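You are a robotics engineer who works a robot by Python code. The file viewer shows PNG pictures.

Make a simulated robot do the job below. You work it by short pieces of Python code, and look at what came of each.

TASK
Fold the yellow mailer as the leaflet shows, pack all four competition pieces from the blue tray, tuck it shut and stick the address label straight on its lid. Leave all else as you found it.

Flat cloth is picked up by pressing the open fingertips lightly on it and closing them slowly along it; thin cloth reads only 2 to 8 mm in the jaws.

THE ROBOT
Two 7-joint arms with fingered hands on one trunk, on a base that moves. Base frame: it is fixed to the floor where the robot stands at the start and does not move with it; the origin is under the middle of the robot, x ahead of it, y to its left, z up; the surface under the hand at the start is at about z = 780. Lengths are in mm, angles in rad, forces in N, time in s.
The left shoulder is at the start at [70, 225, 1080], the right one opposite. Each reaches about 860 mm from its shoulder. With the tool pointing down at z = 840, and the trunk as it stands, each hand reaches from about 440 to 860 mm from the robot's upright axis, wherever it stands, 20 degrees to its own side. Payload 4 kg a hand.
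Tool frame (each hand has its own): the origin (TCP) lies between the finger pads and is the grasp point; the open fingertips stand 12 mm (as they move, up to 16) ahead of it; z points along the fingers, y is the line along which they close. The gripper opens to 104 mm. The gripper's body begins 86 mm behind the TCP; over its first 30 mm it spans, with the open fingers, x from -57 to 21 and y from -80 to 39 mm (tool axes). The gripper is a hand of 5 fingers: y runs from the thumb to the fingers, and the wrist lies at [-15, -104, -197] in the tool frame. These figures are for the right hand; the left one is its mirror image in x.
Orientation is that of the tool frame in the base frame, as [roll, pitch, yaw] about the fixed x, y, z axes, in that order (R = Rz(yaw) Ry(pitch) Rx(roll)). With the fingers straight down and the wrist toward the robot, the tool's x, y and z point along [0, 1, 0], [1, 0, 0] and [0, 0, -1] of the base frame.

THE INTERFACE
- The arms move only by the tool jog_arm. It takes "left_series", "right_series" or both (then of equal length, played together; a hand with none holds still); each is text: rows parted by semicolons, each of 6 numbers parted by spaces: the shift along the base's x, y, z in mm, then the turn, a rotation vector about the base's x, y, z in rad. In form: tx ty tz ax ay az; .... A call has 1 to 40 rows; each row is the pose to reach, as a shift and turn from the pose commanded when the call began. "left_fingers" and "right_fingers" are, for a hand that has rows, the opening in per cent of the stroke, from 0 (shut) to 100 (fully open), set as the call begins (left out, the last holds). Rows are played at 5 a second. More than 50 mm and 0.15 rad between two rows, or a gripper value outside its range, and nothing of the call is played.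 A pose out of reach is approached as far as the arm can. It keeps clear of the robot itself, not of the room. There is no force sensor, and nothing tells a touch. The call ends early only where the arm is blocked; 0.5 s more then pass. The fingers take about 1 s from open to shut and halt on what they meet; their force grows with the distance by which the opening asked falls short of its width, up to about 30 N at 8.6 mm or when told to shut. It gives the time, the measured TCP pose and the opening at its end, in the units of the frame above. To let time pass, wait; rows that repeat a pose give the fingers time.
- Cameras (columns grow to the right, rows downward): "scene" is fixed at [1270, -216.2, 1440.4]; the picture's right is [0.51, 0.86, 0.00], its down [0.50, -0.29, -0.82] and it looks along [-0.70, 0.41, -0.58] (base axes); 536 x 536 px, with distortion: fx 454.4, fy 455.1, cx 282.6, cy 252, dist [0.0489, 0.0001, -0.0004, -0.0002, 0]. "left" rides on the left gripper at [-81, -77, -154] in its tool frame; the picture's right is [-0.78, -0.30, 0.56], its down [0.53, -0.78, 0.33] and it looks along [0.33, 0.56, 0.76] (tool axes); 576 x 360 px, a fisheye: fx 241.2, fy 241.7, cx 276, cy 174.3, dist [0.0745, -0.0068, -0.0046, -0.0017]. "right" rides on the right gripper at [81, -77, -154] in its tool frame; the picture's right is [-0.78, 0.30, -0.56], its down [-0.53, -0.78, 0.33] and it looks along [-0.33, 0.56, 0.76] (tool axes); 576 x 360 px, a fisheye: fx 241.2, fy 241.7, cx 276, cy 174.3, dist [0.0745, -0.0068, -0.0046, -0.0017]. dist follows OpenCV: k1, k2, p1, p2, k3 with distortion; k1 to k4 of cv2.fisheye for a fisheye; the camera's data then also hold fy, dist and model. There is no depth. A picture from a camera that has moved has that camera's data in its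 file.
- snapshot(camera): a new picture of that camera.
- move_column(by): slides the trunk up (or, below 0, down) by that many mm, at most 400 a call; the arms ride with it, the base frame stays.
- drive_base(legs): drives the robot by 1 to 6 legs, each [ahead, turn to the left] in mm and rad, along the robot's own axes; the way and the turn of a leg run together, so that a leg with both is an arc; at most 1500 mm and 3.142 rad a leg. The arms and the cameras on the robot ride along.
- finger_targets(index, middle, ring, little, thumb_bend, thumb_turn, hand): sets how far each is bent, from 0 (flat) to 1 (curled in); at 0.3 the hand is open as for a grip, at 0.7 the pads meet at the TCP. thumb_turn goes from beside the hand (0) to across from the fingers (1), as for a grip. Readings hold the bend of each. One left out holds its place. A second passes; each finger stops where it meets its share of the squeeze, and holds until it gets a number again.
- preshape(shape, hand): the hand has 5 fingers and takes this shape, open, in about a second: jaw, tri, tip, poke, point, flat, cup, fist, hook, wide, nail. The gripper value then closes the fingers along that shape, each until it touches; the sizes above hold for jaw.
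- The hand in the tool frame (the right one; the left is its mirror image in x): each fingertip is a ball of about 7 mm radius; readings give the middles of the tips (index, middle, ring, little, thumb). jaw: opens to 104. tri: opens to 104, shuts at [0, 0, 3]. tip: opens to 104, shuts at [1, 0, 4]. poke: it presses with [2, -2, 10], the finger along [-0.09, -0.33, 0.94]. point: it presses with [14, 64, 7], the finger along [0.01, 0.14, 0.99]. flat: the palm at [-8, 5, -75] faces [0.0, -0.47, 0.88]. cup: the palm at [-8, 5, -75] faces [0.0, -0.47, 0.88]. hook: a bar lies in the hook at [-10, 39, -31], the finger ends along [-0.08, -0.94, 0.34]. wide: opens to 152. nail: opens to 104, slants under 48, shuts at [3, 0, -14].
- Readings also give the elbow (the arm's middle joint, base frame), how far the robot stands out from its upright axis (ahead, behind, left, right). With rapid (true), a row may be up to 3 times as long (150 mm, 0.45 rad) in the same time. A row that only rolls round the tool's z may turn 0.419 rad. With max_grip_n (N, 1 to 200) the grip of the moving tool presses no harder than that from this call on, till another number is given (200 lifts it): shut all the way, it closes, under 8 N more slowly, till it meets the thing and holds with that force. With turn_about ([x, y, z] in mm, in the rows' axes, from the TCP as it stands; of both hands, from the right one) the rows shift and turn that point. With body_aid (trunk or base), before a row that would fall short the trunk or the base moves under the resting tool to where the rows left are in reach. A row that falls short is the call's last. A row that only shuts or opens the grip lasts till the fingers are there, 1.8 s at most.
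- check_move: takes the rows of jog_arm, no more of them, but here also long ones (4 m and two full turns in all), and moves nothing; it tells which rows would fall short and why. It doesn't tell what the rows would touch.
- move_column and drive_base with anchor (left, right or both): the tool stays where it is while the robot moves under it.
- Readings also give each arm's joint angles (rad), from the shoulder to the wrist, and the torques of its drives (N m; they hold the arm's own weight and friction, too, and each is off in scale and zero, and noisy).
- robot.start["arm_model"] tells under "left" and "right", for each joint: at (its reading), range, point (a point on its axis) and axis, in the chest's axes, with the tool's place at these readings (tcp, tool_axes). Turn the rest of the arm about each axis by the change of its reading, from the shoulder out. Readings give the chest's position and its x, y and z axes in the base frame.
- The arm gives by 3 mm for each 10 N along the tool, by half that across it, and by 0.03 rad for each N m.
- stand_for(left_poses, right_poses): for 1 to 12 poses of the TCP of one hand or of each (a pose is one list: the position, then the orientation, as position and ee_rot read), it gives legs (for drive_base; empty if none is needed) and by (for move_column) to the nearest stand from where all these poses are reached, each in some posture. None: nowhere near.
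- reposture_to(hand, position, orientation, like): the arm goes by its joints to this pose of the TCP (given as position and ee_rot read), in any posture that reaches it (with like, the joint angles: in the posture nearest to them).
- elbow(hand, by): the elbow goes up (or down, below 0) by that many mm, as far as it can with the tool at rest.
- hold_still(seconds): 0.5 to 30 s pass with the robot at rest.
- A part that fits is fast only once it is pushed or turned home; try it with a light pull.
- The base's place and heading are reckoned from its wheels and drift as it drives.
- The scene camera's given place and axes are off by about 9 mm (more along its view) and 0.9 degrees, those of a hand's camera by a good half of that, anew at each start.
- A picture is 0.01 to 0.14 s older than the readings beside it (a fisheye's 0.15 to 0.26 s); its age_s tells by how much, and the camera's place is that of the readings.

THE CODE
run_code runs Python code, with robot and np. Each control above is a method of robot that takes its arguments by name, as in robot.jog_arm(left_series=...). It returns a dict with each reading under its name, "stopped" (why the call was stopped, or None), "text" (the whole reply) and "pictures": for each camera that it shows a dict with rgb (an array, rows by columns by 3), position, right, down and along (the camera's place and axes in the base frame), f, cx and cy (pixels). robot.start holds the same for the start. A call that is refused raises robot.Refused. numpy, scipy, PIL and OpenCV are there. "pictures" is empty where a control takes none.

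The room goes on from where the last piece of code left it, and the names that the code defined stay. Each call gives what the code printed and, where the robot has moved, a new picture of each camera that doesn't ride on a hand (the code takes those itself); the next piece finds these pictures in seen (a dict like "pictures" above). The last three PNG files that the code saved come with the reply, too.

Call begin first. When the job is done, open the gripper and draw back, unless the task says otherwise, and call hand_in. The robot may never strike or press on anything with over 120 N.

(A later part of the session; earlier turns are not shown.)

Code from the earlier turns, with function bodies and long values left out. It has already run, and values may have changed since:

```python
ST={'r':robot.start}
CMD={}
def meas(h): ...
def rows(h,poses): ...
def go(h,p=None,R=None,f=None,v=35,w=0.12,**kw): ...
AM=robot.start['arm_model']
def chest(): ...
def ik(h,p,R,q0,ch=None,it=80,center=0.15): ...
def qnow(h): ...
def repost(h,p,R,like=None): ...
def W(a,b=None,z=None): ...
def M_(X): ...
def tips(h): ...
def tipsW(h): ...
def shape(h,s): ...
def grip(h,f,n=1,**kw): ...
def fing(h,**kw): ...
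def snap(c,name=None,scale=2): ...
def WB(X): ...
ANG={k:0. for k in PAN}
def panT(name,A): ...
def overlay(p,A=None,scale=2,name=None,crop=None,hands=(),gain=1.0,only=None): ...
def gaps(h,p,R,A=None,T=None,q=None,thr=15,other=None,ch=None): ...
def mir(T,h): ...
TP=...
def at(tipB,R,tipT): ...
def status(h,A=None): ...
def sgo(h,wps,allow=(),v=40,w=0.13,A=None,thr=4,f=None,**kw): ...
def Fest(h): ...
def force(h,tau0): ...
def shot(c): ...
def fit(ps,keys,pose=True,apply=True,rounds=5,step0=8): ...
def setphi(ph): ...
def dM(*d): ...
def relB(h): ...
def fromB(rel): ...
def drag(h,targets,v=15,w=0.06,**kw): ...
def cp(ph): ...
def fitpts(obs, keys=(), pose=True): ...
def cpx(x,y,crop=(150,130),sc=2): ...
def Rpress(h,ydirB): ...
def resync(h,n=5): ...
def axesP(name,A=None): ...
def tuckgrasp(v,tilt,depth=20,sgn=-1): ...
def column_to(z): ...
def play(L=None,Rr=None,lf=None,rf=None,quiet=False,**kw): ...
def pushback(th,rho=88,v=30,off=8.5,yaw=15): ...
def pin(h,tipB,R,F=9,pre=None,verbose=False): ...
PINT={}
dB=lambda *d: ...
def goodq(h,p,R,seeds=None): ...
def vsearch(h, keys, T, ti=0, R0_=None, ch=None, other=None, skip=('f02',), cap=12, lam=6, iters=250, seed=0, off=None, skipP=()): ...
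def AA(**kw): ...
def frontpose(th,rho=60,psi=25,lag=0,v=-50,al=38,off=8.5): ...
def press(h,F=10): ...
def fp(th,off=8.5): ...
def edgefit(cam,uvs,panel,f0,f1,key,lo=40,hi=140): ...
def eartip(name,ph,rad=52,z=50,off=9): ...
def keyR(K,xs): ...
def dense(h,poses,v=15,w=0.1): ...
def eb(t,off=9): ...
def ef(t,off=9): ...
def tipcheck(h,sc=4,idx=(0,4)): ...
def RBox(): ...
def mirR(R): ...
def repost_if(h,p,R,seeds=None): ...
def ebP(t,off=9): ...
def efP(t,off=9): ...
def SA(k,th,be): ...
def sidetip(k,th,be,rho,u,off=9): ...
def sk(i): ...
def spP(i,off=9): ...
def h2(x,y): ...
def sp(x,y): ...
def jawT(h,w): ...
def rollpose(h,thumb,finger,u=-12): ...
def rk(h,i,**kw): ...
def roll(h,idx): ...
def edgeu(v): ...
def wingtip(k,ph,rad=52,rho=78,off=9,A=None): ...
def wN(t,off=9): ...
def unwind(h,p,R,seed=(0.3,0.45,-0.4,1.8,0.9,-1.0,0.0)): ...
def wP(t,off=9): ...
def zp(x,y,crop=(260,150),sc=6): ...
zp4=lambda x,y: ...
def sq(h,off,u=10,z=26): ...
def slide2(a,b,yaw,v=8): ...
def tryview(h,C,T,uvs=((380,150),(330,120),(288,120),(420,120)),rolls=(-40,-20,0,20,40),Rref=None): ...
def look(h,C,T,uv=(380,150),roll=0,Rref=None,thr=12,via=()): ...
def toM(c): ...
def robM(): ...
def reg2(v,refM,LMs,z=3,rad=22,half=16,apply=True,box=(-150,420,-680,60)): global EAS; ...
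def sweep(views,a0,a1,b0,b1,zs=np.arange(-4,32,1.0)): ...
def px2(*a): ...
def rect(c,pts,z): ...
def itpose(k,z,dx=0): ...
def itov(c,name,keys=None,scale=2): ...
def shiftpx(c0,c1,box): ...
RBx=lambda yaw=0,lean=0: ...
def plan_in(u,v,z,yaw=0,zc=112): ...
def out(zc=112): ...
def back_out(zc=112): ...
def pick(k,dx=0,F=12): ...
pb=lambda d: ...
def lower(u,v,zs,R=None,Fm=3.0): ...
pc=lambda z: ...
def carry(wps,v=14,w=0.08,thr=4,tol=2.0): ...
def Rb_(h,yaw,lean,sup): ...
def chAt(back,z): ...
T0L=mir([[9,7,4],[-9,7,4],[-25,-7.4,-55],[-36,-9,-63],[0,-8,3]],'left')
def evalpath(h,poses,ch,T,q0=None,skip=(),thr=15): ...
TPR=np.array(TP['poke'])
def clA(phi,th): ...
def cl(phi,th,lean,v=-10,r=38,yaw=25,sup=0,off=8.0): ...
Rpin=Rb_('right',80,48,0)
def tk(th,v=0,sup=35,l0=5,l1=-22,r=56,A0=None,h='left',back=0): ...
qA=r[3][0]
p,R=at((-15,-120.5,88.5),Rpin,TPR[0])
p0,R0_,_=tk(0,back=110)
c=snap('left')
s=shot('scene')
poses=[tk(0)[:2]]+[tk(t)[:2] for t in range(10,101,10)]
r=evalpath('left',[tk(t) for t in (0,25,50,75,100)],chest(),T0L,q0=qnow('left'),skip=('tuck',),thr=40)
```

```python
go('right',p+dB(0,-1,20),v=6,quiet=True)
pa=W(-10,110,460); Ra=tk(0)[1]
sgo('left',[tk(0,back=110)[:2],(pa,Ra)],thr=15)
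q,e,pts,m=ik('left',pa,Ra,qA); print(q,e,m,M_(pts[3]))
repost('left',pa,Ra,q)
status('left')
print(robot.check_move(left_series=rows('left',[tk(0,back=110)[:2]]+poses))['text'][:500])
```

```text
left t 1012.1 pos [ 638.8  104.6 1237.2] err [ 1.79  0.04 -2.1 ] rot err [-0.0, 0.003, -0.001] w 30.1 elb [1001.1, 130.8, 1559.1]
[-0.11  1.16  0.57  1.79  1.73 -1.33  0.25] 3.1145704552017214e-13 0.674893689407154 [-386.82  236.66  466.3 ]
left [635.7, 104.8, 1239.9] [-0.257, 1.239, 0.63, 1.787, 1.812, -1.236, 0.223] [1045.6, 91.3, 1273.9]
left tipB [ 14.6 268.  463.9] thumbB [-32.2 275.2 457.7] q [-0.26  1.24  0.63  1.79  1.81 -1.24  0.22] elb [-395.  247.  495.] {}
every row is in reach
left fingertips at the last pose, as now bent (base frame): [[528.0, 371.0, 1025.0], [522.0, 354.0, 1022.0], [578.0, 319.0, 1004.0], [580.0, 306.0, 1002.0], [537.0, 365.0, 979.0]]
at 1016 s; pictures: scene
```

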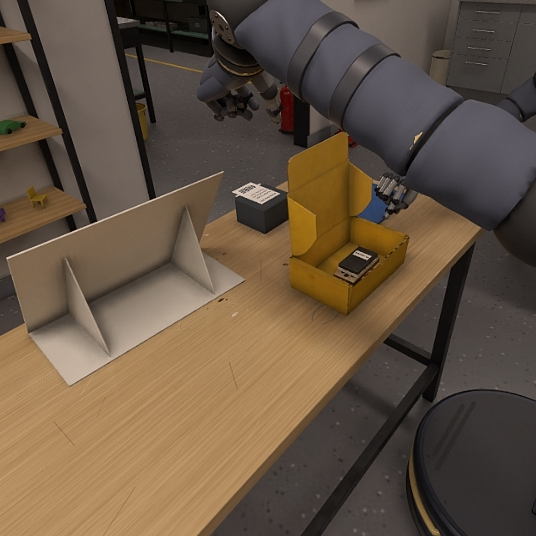

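```python
sgo('left',[tk(0,back=110)[:2],tk(0,back=45)[:2]],thr=8,v=25)
go('right',p+dB(0,-2,3),v=4,quiet=True); PINT['right']=Fest('right')[1]
for k in range(7):
    go('right',CMD['right'][0]-[0,0,1.6],quiet=True); F=force('right',PINT['right']); print(F.round(1),WB(tipsW('right')[0]).round(1))
    if F[2]>5.5: break
sgo('left',[tk(0)[:2]],thr=3,v=8)
status('left'); print(robot.check_move(left_series=rows('left',poses))['text'][:200])
c=snap('left'); overlay(c,name='c0.png',only=['lid','tuck'],gain=1.2,scale=2)
r=grip('left',0,1,max_grip_n=15); r=grip('left',0,3); print(r['left_width'],tips('left').round(1).tolist())
s=shot('scene'); overlay(s,name='o.png',crop=(220,60,460,340),scale=4)
```

```text
left t 1018.9 pos [ 482.   323.3 1103.3] err [ 1.15 -0.04 -1.82] rot err [0.001, -0.0, 0.001] w 30.1 elb [790.1, 150.3, 1500.9]
[ 0.4 -1.   0.2] [ -16.3 -125.4   89.3]
[ 0.3  1.  -0.4] [ -16.3 -124.8   86.2]
[ 1.8  1.2 -1. ] [ -16.5 -123.    87.9]
[0.4 0.  1.5] [ -15.6 -122.9   86.9]
[-1.4 -1.1  4.6] [ -15.4 -122.8   86.4]
[ 1.3 -0.4  4.2] [ -16.  -118.9   85.3]
[ 1.2 -1.2  8. ] [ -16.3 -121.7   85.1]
NOT MOVED, gaps {'tuck': ('f21', -2.6)}
Traceback (most recent call last):
  File "code173", line 6, in <module>
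    sgo('left',[tk(0)[:2]],thr=3,v=8)
    ~~~^^^^^^^^^^^^^^^^^^^^^^^^^^^^^^
  File "code41", line 13, in sgo
    if g: print('NOT MOVED, gaps',g); raise RuntimeError('gap')
                                      ^^^^^^^^^^^^^^^^^^^^^^^^^
RuntimeError: gap
at 1024 s; pictures: scene
```

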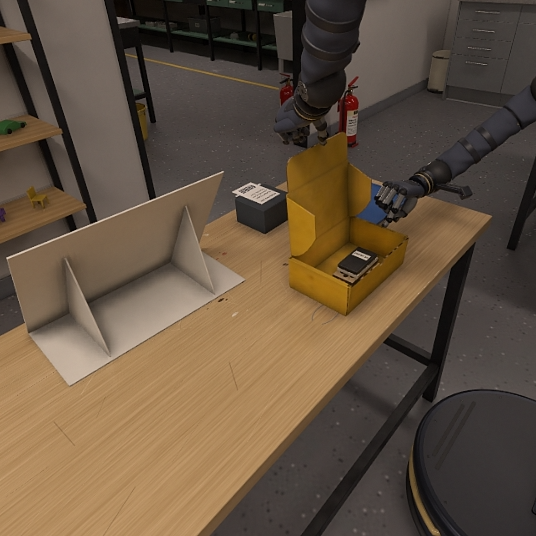

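```python
status('left')
T0Lj=mir(TP['jaw0'],'left')
for sup,r_ in ((35,56),(25,58),(20,58),(15,58)):
    ps=[tk(t,sup=sup,r=r_) for t in range(0,101,10)]
    g={}
    for P_ in ps:
        for k,x in gaps('left',P_[0],P_[1],P_[2],np.array(T0L)*[1,1,1]+np.array([[0,12,0],[0,12,0],[0,0,0],[0,0,0],[0,-12,0]]),None,20).items():
            if k not in g or x[-1]<g[k][-1]: g[k]=x
    print(sup,g,robot.check_move(left_series=rows('left',[x[:2] for x in ps]))['text'][:250])
```

```text
left tipB [112.5  19.5 328.2] thumbB [ 65.6  26.4 322. ] q [-0.97  2.48  0.27  1.92  2.29  0.28  0.53] elb [-168.  112.  722.] {}
35 {'tuck': ('f21', -3.8)} left hand would fall short: row 4, 5, 6, 7, 8, 9, 10, 11 (row 4: joint 1, 2 at its end (1 is at the shoulder); short by 10.0 mm and 0.105 rad; another posture of the arm reaches the last pose; with body_aid the robot looks for a place from which the 
25 {'tuck': ('f21', 3.7)} left hand would fall short: row 1, 4, 5, 6, 7, 8, 9, 10, 11 (row 1: joint 2, 5 at its end (1 is at the shoulder); short by 10.0 mm and 0.052 rad; another posture of the arm reaches the last pose; with body_aid the robot looks for a place from which t
20 {'tuck': ('t2', 6.7)} left hand would fall short: row 1, 2, 3, 4, 5, 6, 7, 8, 9, 10, 11 (row 1: joint 2, 5 at its end (1 is at the shoulder); short by 21.0 mm and 0.122 rad; another posture of the arm reaches the last pose; with body_aid the robot looks for a place from w
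15 {'tuck': ('t2', 6.7)} left hand would fall short: row 1, 2, 3, 4, 5, 6, 7, 8, 9, 10, 11 (row 1: joint 2, 5 at its end (1 is at the shoulder); short by 26.0 mm and 0.209 rad; another posture of the arm reaches the last pose; with body_aid the robot looks for a place from w
at 1024 s; pictures: scene
```

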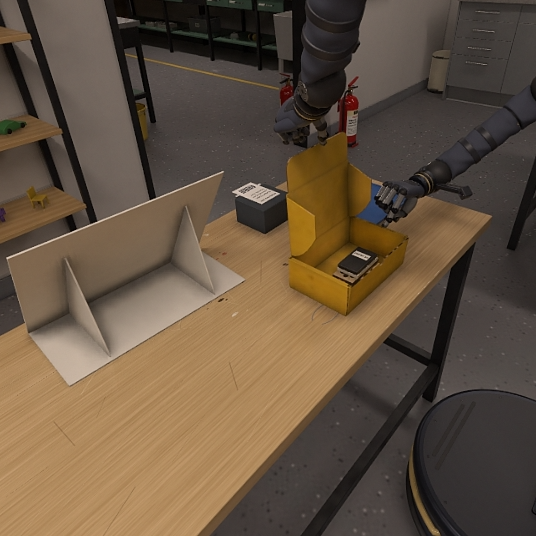

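```python
go('right',p+dB(0,-1,20),v=6,quiet=True)
Ra=tk(0,l0=14)[1]; pa=W(-10,90,400)
sgo('left',[tk(0,back=100)[:2],(pa,Ra)],thr=15)
column_to(1438); pa=CMD['left'][0].copy()
q,e,pts,m=ik('left',pa,Ra,np.array([0.2,0.4,0.2,1.9,1.2,-1.2,0.3])); print(q,e,m,M_(pts[3]))
repost('left',pa,Ra,q)
shape('left','jaw'); grip('left',32,2)
status('left')
sgo('left',[tk(0,l0=14,back=130)[:2]],thr=15)
status('left')
```

```text
left t 1028.2 pos [ 632.4  123.5 1176.9] err [ 1.46 -0.12 -2.4 ] rot err [0.005, 0.003, 0.001] w 30.1 elb [1081.9, 114.8, 1240.7]
column [975.3, 632.3, 1436.5] None [array([ 1.7, -0.1, -2.1]), array([ 2. ,  0.1, -1. ])]
[-0.14  0.88  0.61  1.89  1.57 -1.26  0.1 ] 4.844168803101355e-13 0.6241360170796442 [-405.63  191.42  455.03]
left [630.5, 123.4, 1249.3] [-0.318, 1.025, 0.609, 1.888, 1.695, -1.079, 0.086] [1066.8, 129.8, 1280.8]
left tipB [ 15.2 249.4 474.8] thumbB [-29.7 255.7 462.7] q [-0.32  1.03  0.61  1.89  1.7  -1.08  0.09] elb [-427.  216.  502.] {}
left t 1035.6 pos [ 511.9  280.3 1172. ] err [ 0.47 -0.28 -0.71] rot err [-0.001, 0.006, -0.003] w 33.7 elb [967.4, 139.7, 1229.3]
left tipB [ 93.9  68.9 397.8] thumbB [ 47.1  75.5 385.4] q [ 0.17  0.87 -0.2   1.99  1.07 -0.83  0.56] elb [-335.  177.  450.] {}
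at 1036 s; pictures: scene
```

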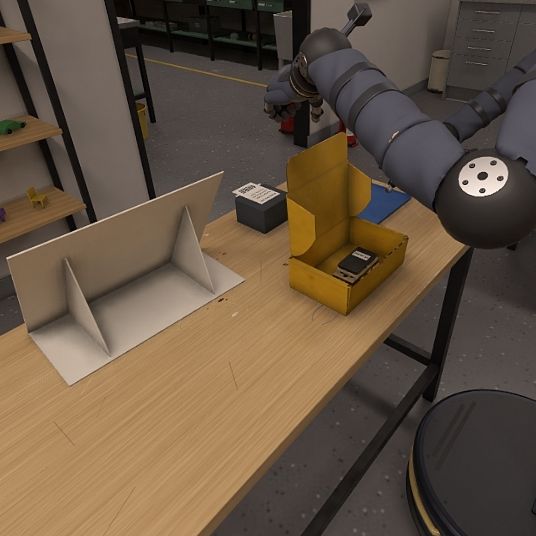

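```python
s=shot('scene'); fit([s],['lid'],step0=3)
Rpin=Rb_('right',80,48,0); p,R=at((-15,-120.5,88.5),Rpin,TPR[0])
go('right',p+dB(0,-2,15),Rpin,v=15,quiet=True)
go('right',p+dB(0,-2,1),v=4,quiet=True); PINT['right']=Fest('right')[1]
for k in range(7):
    go('right',CMD['right'][0]-[0,0,1.6],quiet=True); F=force('right',PINT['right']); print(F.round(1),WB(tipsW('right')[0]).round(1))
    if F[2]>5: break
TK=lambda t,**kw: tk(t,l0=12,l1=-20,r=58,**kw)
sgo('left',[TK(0,back=45)[:2]],thr=3,v=25); status('left')
print(robot.check_move(left_series=rows('left',[TK(t)[:2] for t in range(0,101,10)]))['text'][:200])
sgo('left',[TK(0)[:2]],thr=2,v=12)
status('left'); print(robot.check_move(left_series=rows('left',[TK(t)[:2] for t in range(10,101,10)]))['text'][:200])
c=snap('left'); overlay(c,name='c0.png',only=['lid','tuck'],gain=1.2,scale=2)
```

```text
fit {'lid': 1.0} [ -19.3 -164.8    0. ] 356.5
[ 1.3  0.7 -0.1] [ -15.9 -124.7   88.7]
[ 0.4 -0.5  2.1] [ -14.9 -124.7   89. ]
[ 0.8 -1.1  4.8] [ -14.7 -123.    85.3]
[ 0.4 -1.7  4.7] [ -14.4 -120.7   86.1]
[-0.7 -2.1  9.5] [ -14.6 -120.9   85.6]
left t 1043.1 pos [ 491.4  320.  1106.7] err [ 3.08 -1.69  0.03] rot err [0.001, 0.001, 0.002] w 33.7 elb [948.5, 181.0, 1192.4]
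left tipB [104.4  22.2 331.8] thumbB [ 57.2  28.7 320.8] q [ 0.19  0.7  -0.33  1.88  0.88 -0.78  0.58] elb [-330.  132.  413.] {}
every row is in reach
left fingertips at the last pose, as now bent (base frame): [[530.0, 366.0, 1026.0], [524.0, 351.0, 1024.0], [522.0, 334.0, 1023.0], [527.0, 315.0, 1025.0], [539.0, 363.0, 978.0]
left t 1045.2 pos [ 476.3  344.5 1069.8] err [ 0.35 -0.69 -0.53] rot err [0.001, 0.001, 0.002] w 33.7 elb [936.7, 204.5, 1169.0]
left tipB [113.   -5.2 294.9] thumbB [ 65.8   1.2 283.9] q [ 0.2   0.61 -0.39  1.8   0.8  -0.73  0.56] elb [-326.  106.  390.] {}
every row is in reach
left fingertips at the last pose, as now bent (base frame): [[530.0, 366.0, 1026.0], [524.0, 351.0, 1024.0], [522.0, 334.0, 1023.0], [527.0, 315.0, 1025.0], [539.0, 363.0, 978.0]
at 1045 s; pictures: scene, c0.png
```

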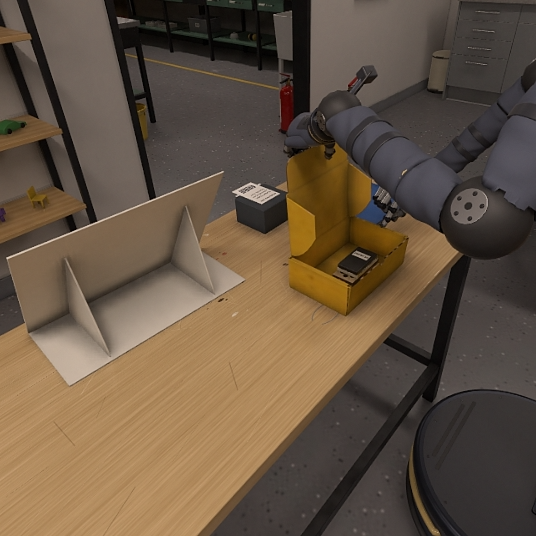

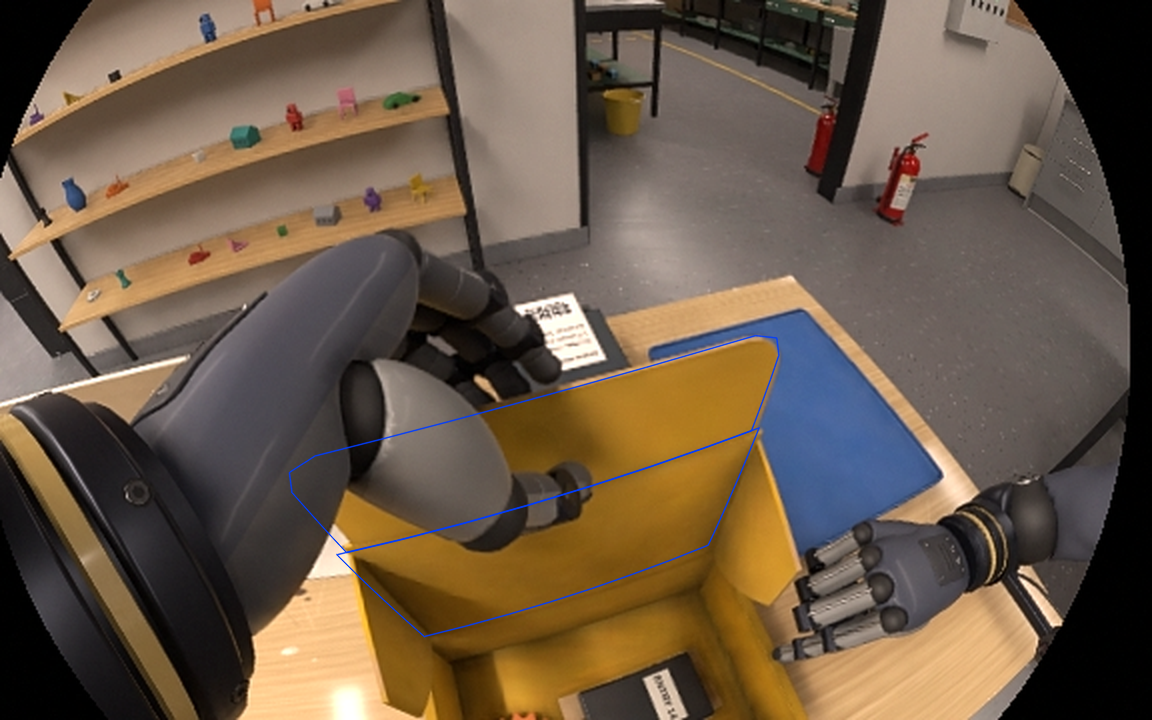

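```python
r=grip('left',0,1,max_grip_n=14); r=grip('left',0,3); print(r['left_width'],tips('left').round(1).tolist())
play(L=dense('left',[TK(t)[:2] for t in range(5,56,5)],v=6,w=0.07))
s=shot('scene'); overlay(s,AA(tuck=55),name='o.png',crop=(220,60,460,340),scale=4)
c=snap('right'); overlay(c,AA(tuck=55),name='c.png',only=['lid','tuck','front','wingP','wingN'],gain=1.2)
print(ST['r']['left_width'],tips('left').round(1).tolist()); status('left',AA(tuck=55))
```

```text
0.0 [[-5.9, 4.7, 3.7], [10.9, 3.9, 2.7], [27.8, 2.1, 1.5], [43.4, 3.3, -11.8], [-1.2, -9.0, 3.6]]
left t 1050.8 pos [ 525.6  356.8 1057.4] err [ 1.1  -0.68 10.76] rot err [-0.006, 0.019, -0.006] w 0.0 elb [1021.5, 211.4, 1169.8]
0.0 [[-2.8, 5.7, 4.6], [11.6, 4.4, 3.4], [27.8, 2.1, 1.5], [43.4, 3.3, -11.8], [-0.7, -6.1, 2.6]]
left tipB [ 44.2  -2.  280.9] thumbB [ 36.    0.9 272.4] q [-0.12  0.66 -0.48  1.75  0.61  0.25  0.31] elb [-409.  125.  390.] {'tuck': ('t2', -6.9)}
at 1051 s; pictures: scene, o.png, c.png
```

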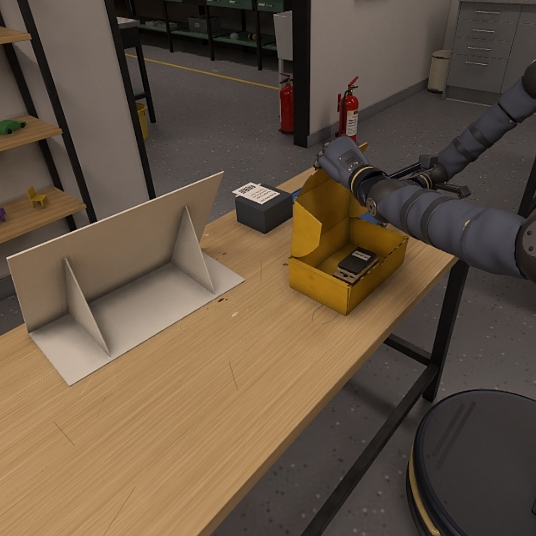

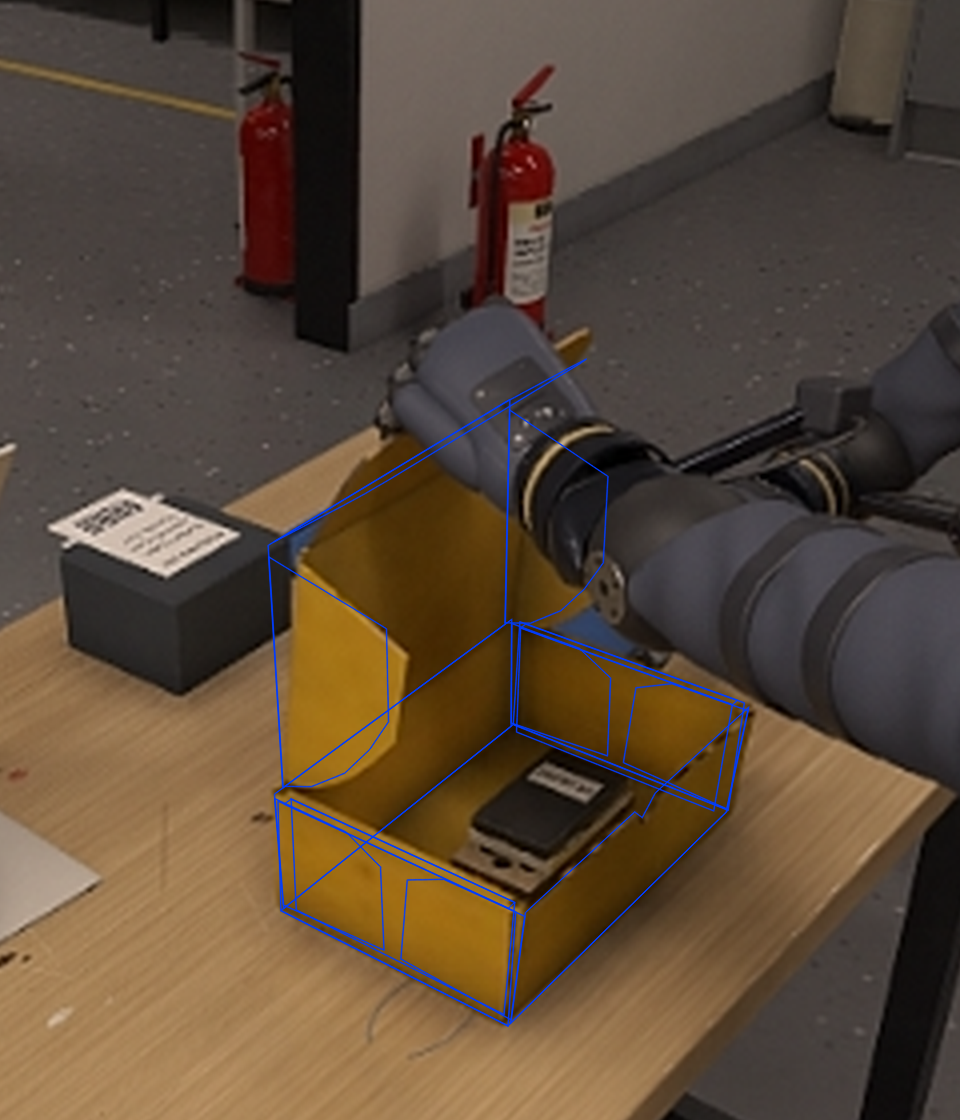

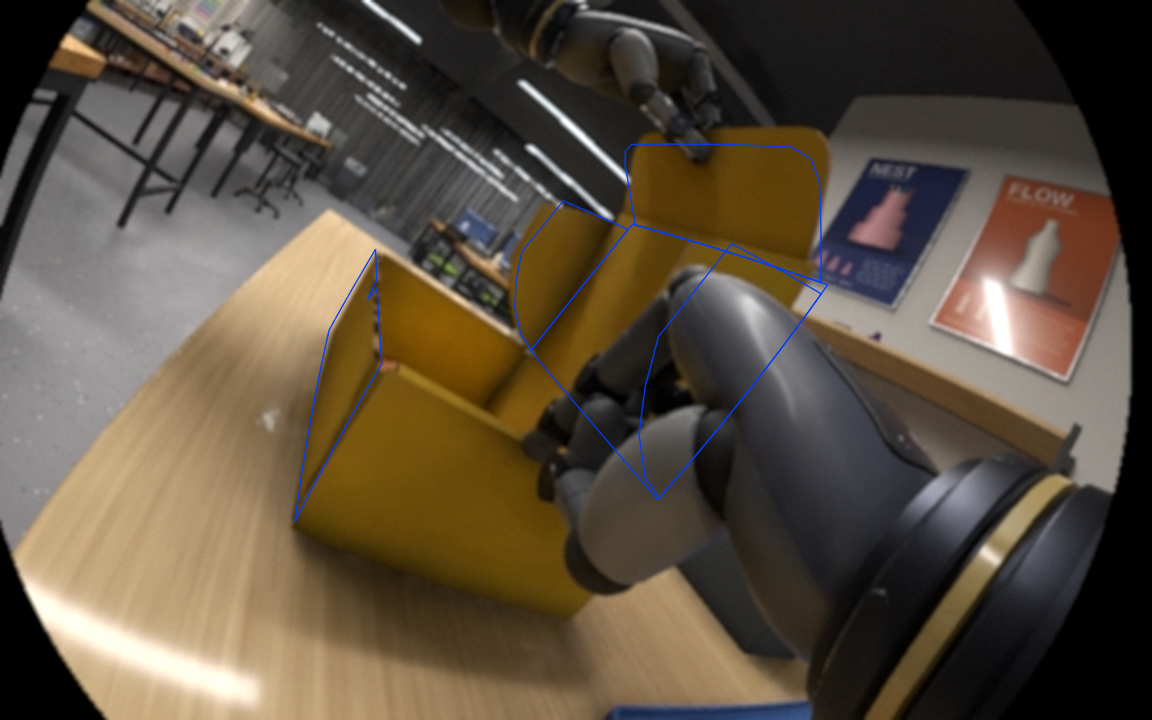

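```python
tl=Fest('left')[1]
pm,Rm=meas('left')
go('left',pm+[0,0,1],Rm,v=4)
print('force change',-force('left',tl).round(1), 'pin',force('right',PINT['right']).round(1))
print(ST['r']['left_bend'])
c=snap('right'); s=shot('scene')
zp=lambda x,y:(220+x/4-0.5,60+y/4-0.5)
overlay(s,AA(tuck=28,lid=8),name='o.png',crop=(220,60,460,340),scale=4)
overlay(c,AA(tuck=28,lid=8),name='c.png',only=['lid','tuck','front','wingP','wingN'],gain=1.2)
```

```text
left t 1052.0 pos [ 526.7  355.4 1060.6] err [ 1.1 -1.4  2.2] rot err [-0.002, 0.006, -0.002] w 0.3 elb [1024.6, 210.0, 1170.8]
force change [-7.  3. 16.] pin [-0.9 -3.5  9.1]
[0.68, 0.71, 0.72, 0.72, 0.68, 1.0]
at 1052 s; pictures: scene, o.png, c.png
```

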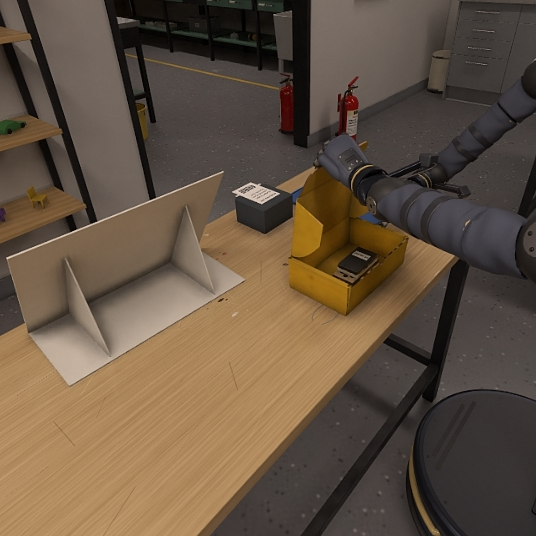

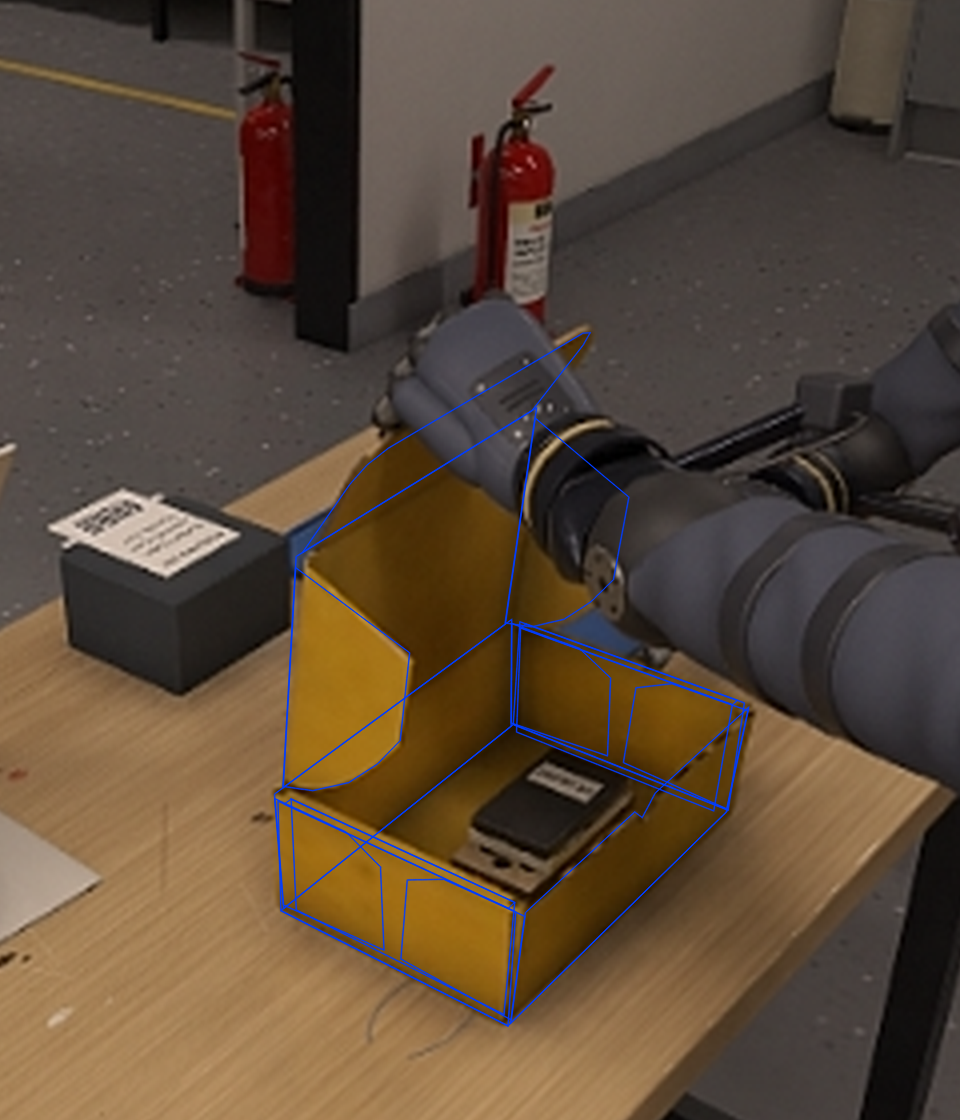

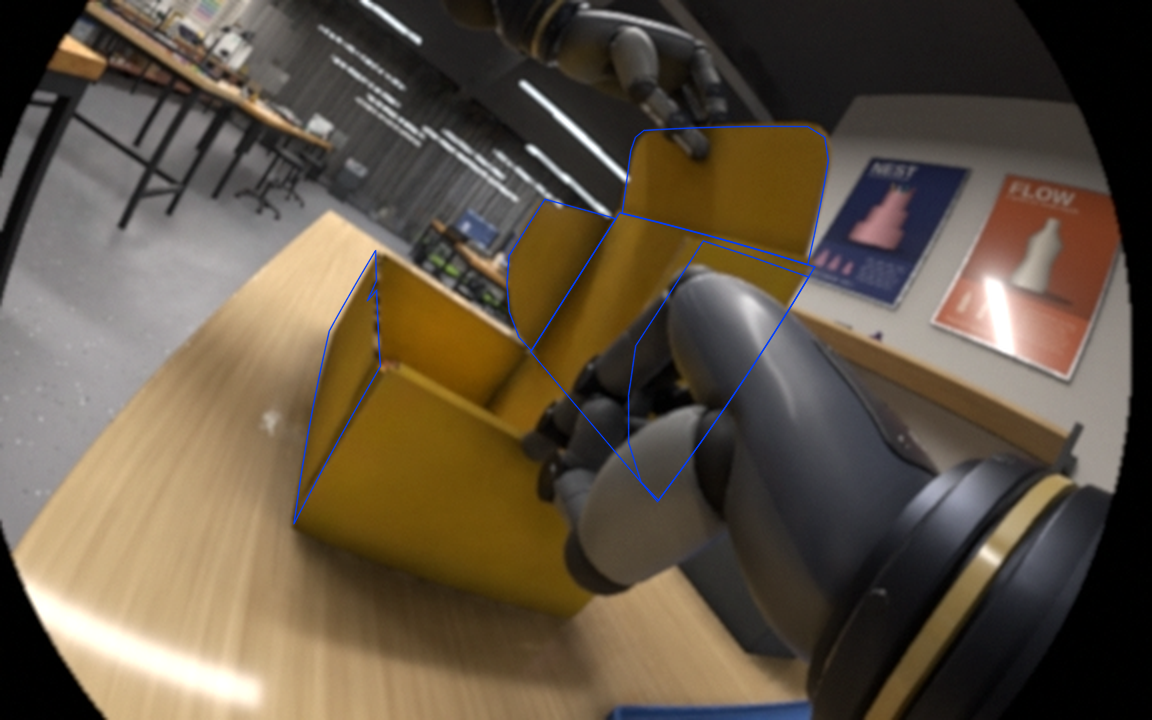

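```python
r=fing('left',ring=0.45,little=0.45); print(r['left_bend'],tips('left').round(1).tolist())
A=AA(tuck=27,lid=8); Rp_,tp_=panT('tuck',A); print(((WB(tipsW('left'))-tp_)@Rp_-[306.5,0,1.5]).round(1))
tl=Fest('left')[1]
for t in (45,55,65):
    go('left',*TK(t)[:2],v=4,w=0.05); print(t,force('left',tl).round(1))
    if abs(meas('left')[0][2]-CMD['left'][0][2])>6: break
c=snap('right'); s=shot('scene')
overlay(s,AA(tuck=t),name='o.png',crop=(220,60,460,340),scale=4)
overlay(c,AA(tuck=t),name='c.png',only=['lid','tuck','front','wingP','wingN'],gain=1.2)
```

```text
[0.65, 0.71, 0.6, 0.57, 0.72, 1.0] [[-6.5, 9.3, 6.5], [11.3, 5.6, 3.2], [27.6, 16.6, 4.2], [46.8, 19.7, -7.3], [-0.7, -6.1, 1.4]]
[[ 61.5  -5.7  -9.8]
 [ 53.2  10.7  -8.5]
 [ 46.6  23.4 -22.1]
 [ 45.9  45.7 -25.7]
 [ 57.8   2.    5.1]]
left t 1054.7 pos [ 518.6  354.9 1060. ] err [ 0.93 -0.85  5.64] rot err [0.001, 0.015, -0.004] w 0.6 elb [1020.2, 209.3, 1168.2]
45 [-1.5  2.4  7.1]
left t 1055.7 pos [ 525.7  356.  1054.5] err [ 1.2  -1.48  7.86] rot err [0.0, 0.015, -0.003] w 0.4 elb [1022.8, 217.2, 1166.7]
55 [-2.7  2.5  9.6]
at 1056 s; pictures: scene, o.png, c.png
```

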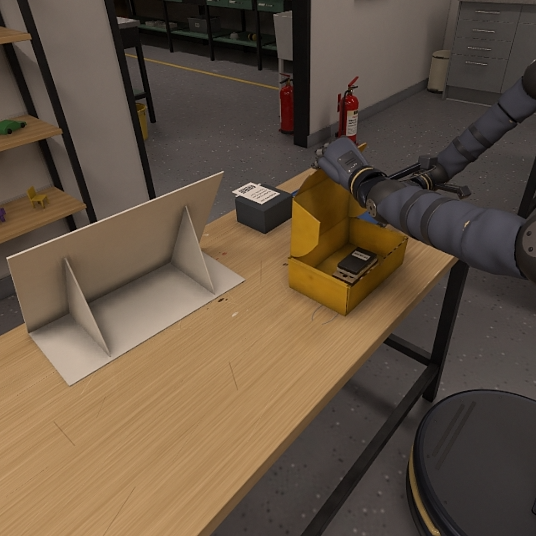

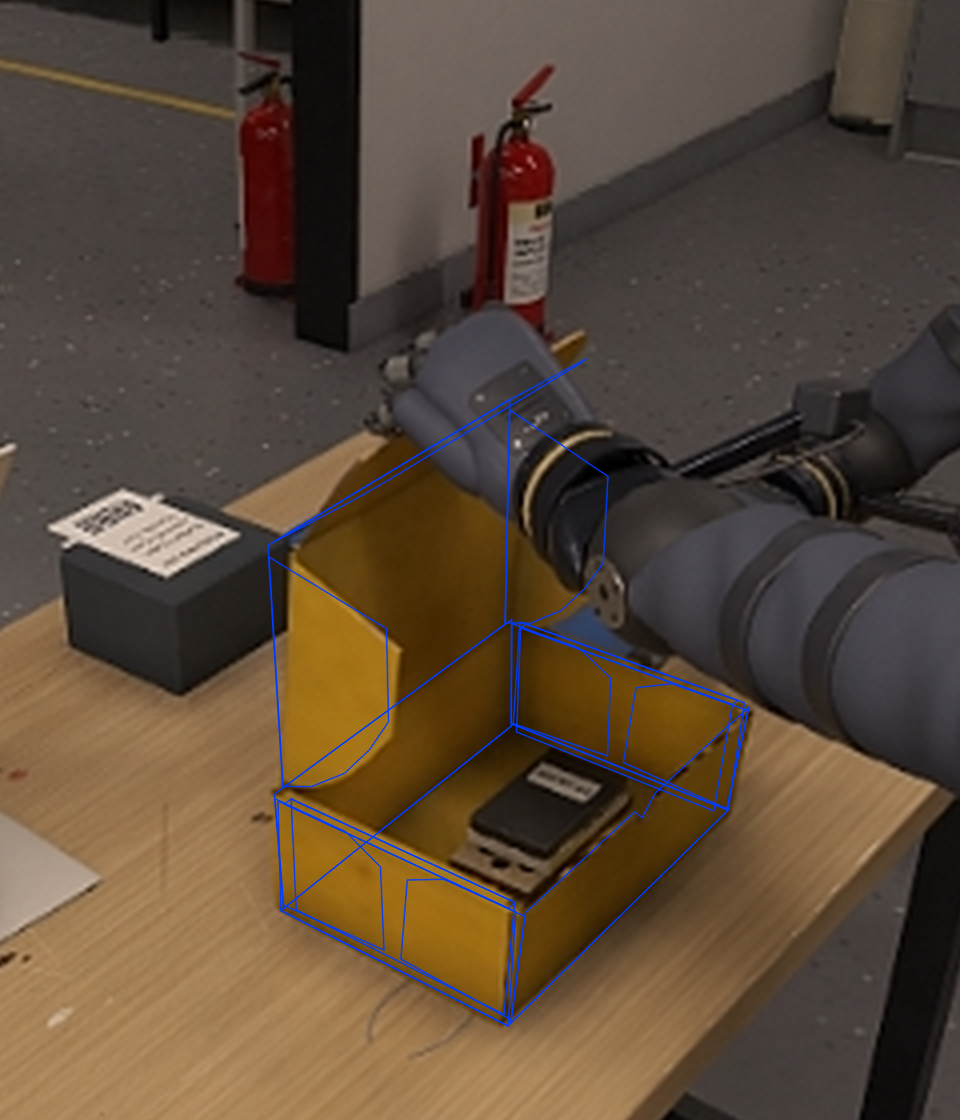

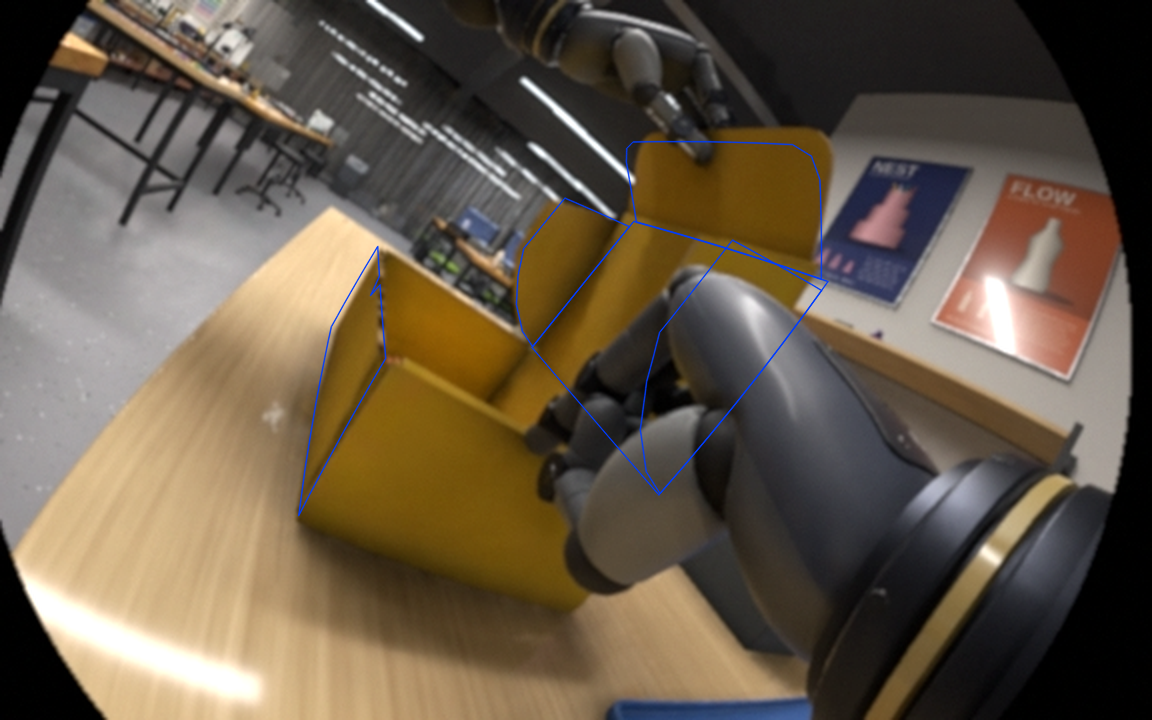

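```python
for t in (63,72,80):
    go('left',*TK(t)[:2],v=4,w=0.05); print(t,force('left',tl).round(1),tips('left')[[0,1,4]].round(1).tolist())
    if abs(meas('left')[0][2]-CMD['left'][0][2])>12: break
c=snap('right'); s=shot('scene')
overlay(s,AA(tuck=t),name='o.png',crop=(220,60,460,340),scale=4)
overlay(c,AA(tuck=t),name='c.png',only=['lid','tuck','front','wingP','wingN'],gain=1.2)
```

```text
left t 1056.8 pos [ 530.3  358.2 1046.2] err [ 1.33 -0.42  6.53] rot err [0.001, 0.015, 0.0] w 0.4 elb [1020.9, 218.0, 1165.8]
63 [-4.5  3.1  9. ] [[-6.3, 8.6, 6.4], [11.4, 8.6, 4.4], [0.9, -3.8, 0.6]]
left t 1057.8 pos [ 533.9  360.  1036.6] err [1.06 0.4  5.45] rot err [0.005, 0.015, 0.001] w 0.5 elb [1013.8, 224.4, 1157.6]
72 [-3.2  3.4  6.2] [[-6.1, 7.8, 6.9], [11.4, 8.6, 4.4], [2.4, -3.8, 1.0]]
left t 1058.7 pos [ 536.   359.7 1026.7] err [ 0.83 -0.49  3.55] rot err [0.001, 0.012, -0.002] w 0.6 elb [1006.7, 232.5, 1155.0]
80 [-4.2  3.9  6.5] [[-6.1, 7.8, 6.9], [11.4, 8.6, 4.4], [2.2, -4.7, 2.1]]
at 1059 s; pictures: scene, o.png, c.png
```

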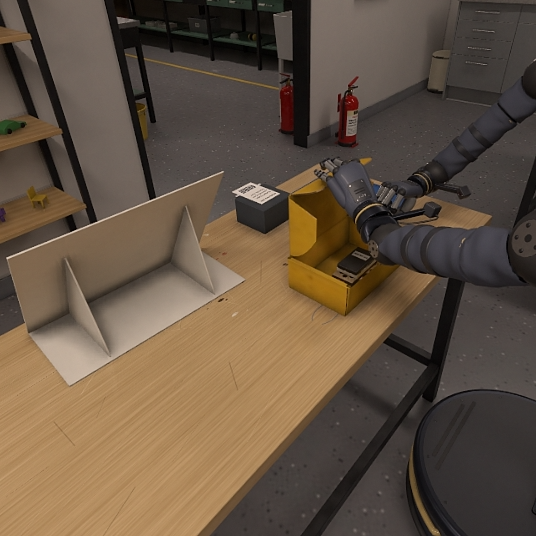

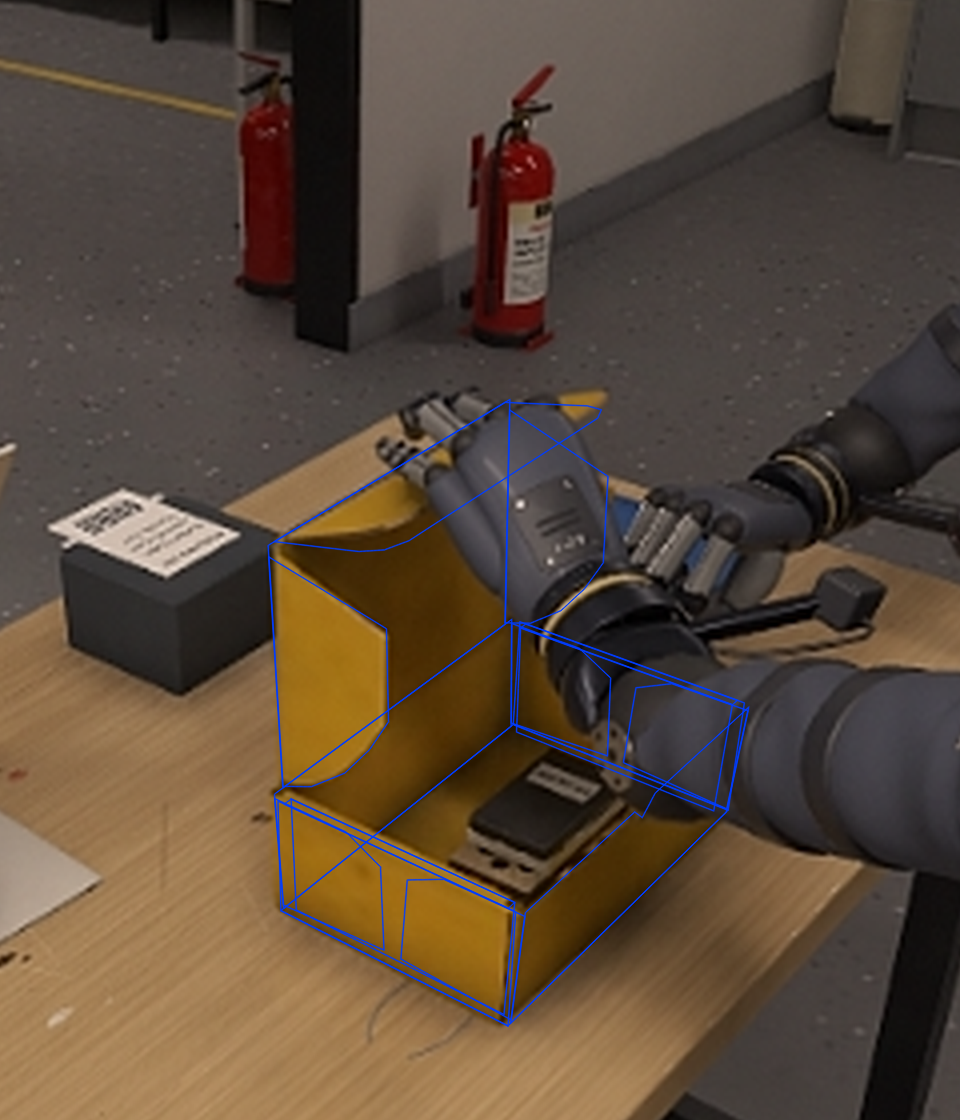

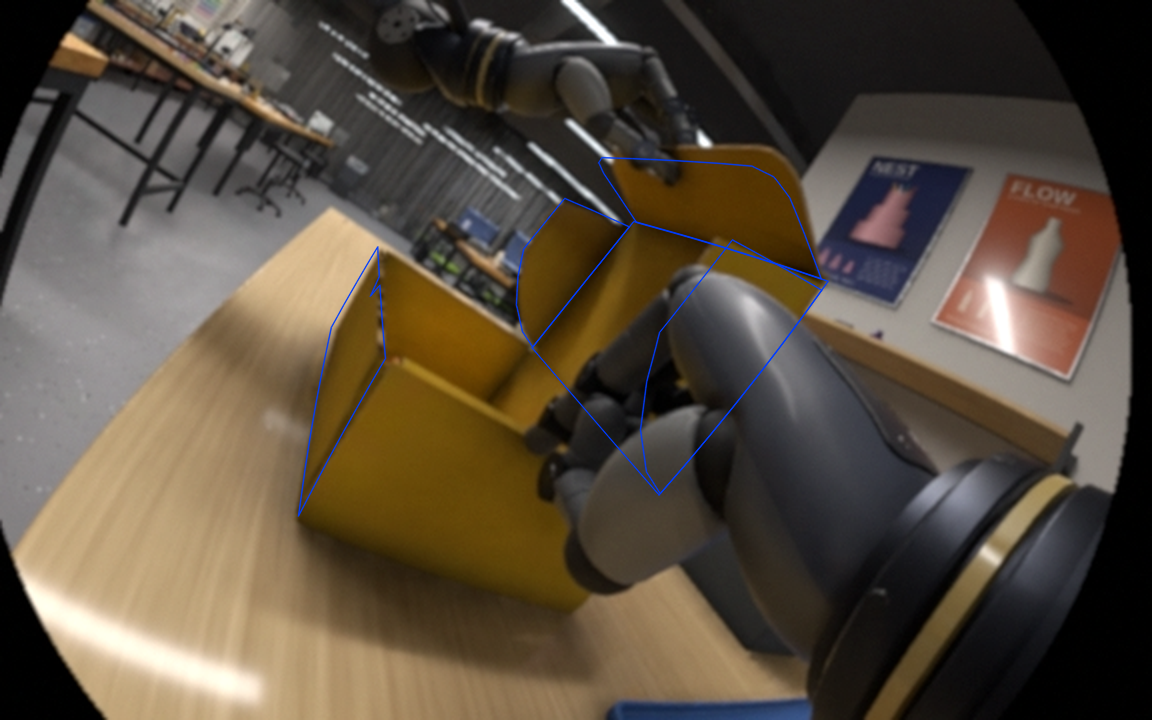

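```python
for t in (90,98,105):
    P_=TK(t); print(gaps('left',P_[0],P_[1],P_[2],None,qnow('left'),15))
    go('left',*P_[:2],v=4,w=0.05); print(t,force('left',tl).round(1),tips('left')[[0,1,4]].round(1).tolist())
c=snap('right'); s=shot('scene')
overlay(s,AA(tuck=97),name='o.png',crop=(220,60,460,340),scale=4)
overlay(c,AA(tuck=97),name='c.png',only=['lid','tuck','front','wingP','wingN'],gain=1.2)
```

```text
{'tuck': ('t2', -5.0)}
left t 1059.7 pos [ 538.6  360.  1016.4] err [ 2.06 -0.53  3.59] rot err [-0.003, 0.012, 0.0] w 1.0 elb [986.7, 241.0, 1145.3]
90 [-5.9  5.6  7.5] [[-5.9, 8.4, 4.8], [11.4, 8.6, 4.4], [3.6, -4.7, 2.6]]
{'tuck': ('t2', -5.4)}
left t 1060.6 pos [ 539.8  359.2 1007.5] err [ 3.42 -1.29  3.04] rot err [-0.002, 0.016, -0.005] w 1.1 elb [971.8, 257.7, 1139.3]
98 [-6.7  5.3  6.5] [[-6.0, 6.3, 4.3], [11.4, 8.6, 4.4], [3.4, -6.1, 1.8]]
{'tuck': ('t2', -5.0)}
left t 1061.4 pos [536.8 360.  999.3] err [ 1.48 -0.22  2.07] rot err [-0.002, 0.015, 0.0] w 1.5 elb [954.0, 268.9, 1133.8]
105 [-7.  6.  7.] [[-6.0, 6.3, 4.3], [10.8, 10.2, 4.9], [3.4, -6.1, 1.8]]
at 1061 s; pictures: scene, o.png, c.png
```

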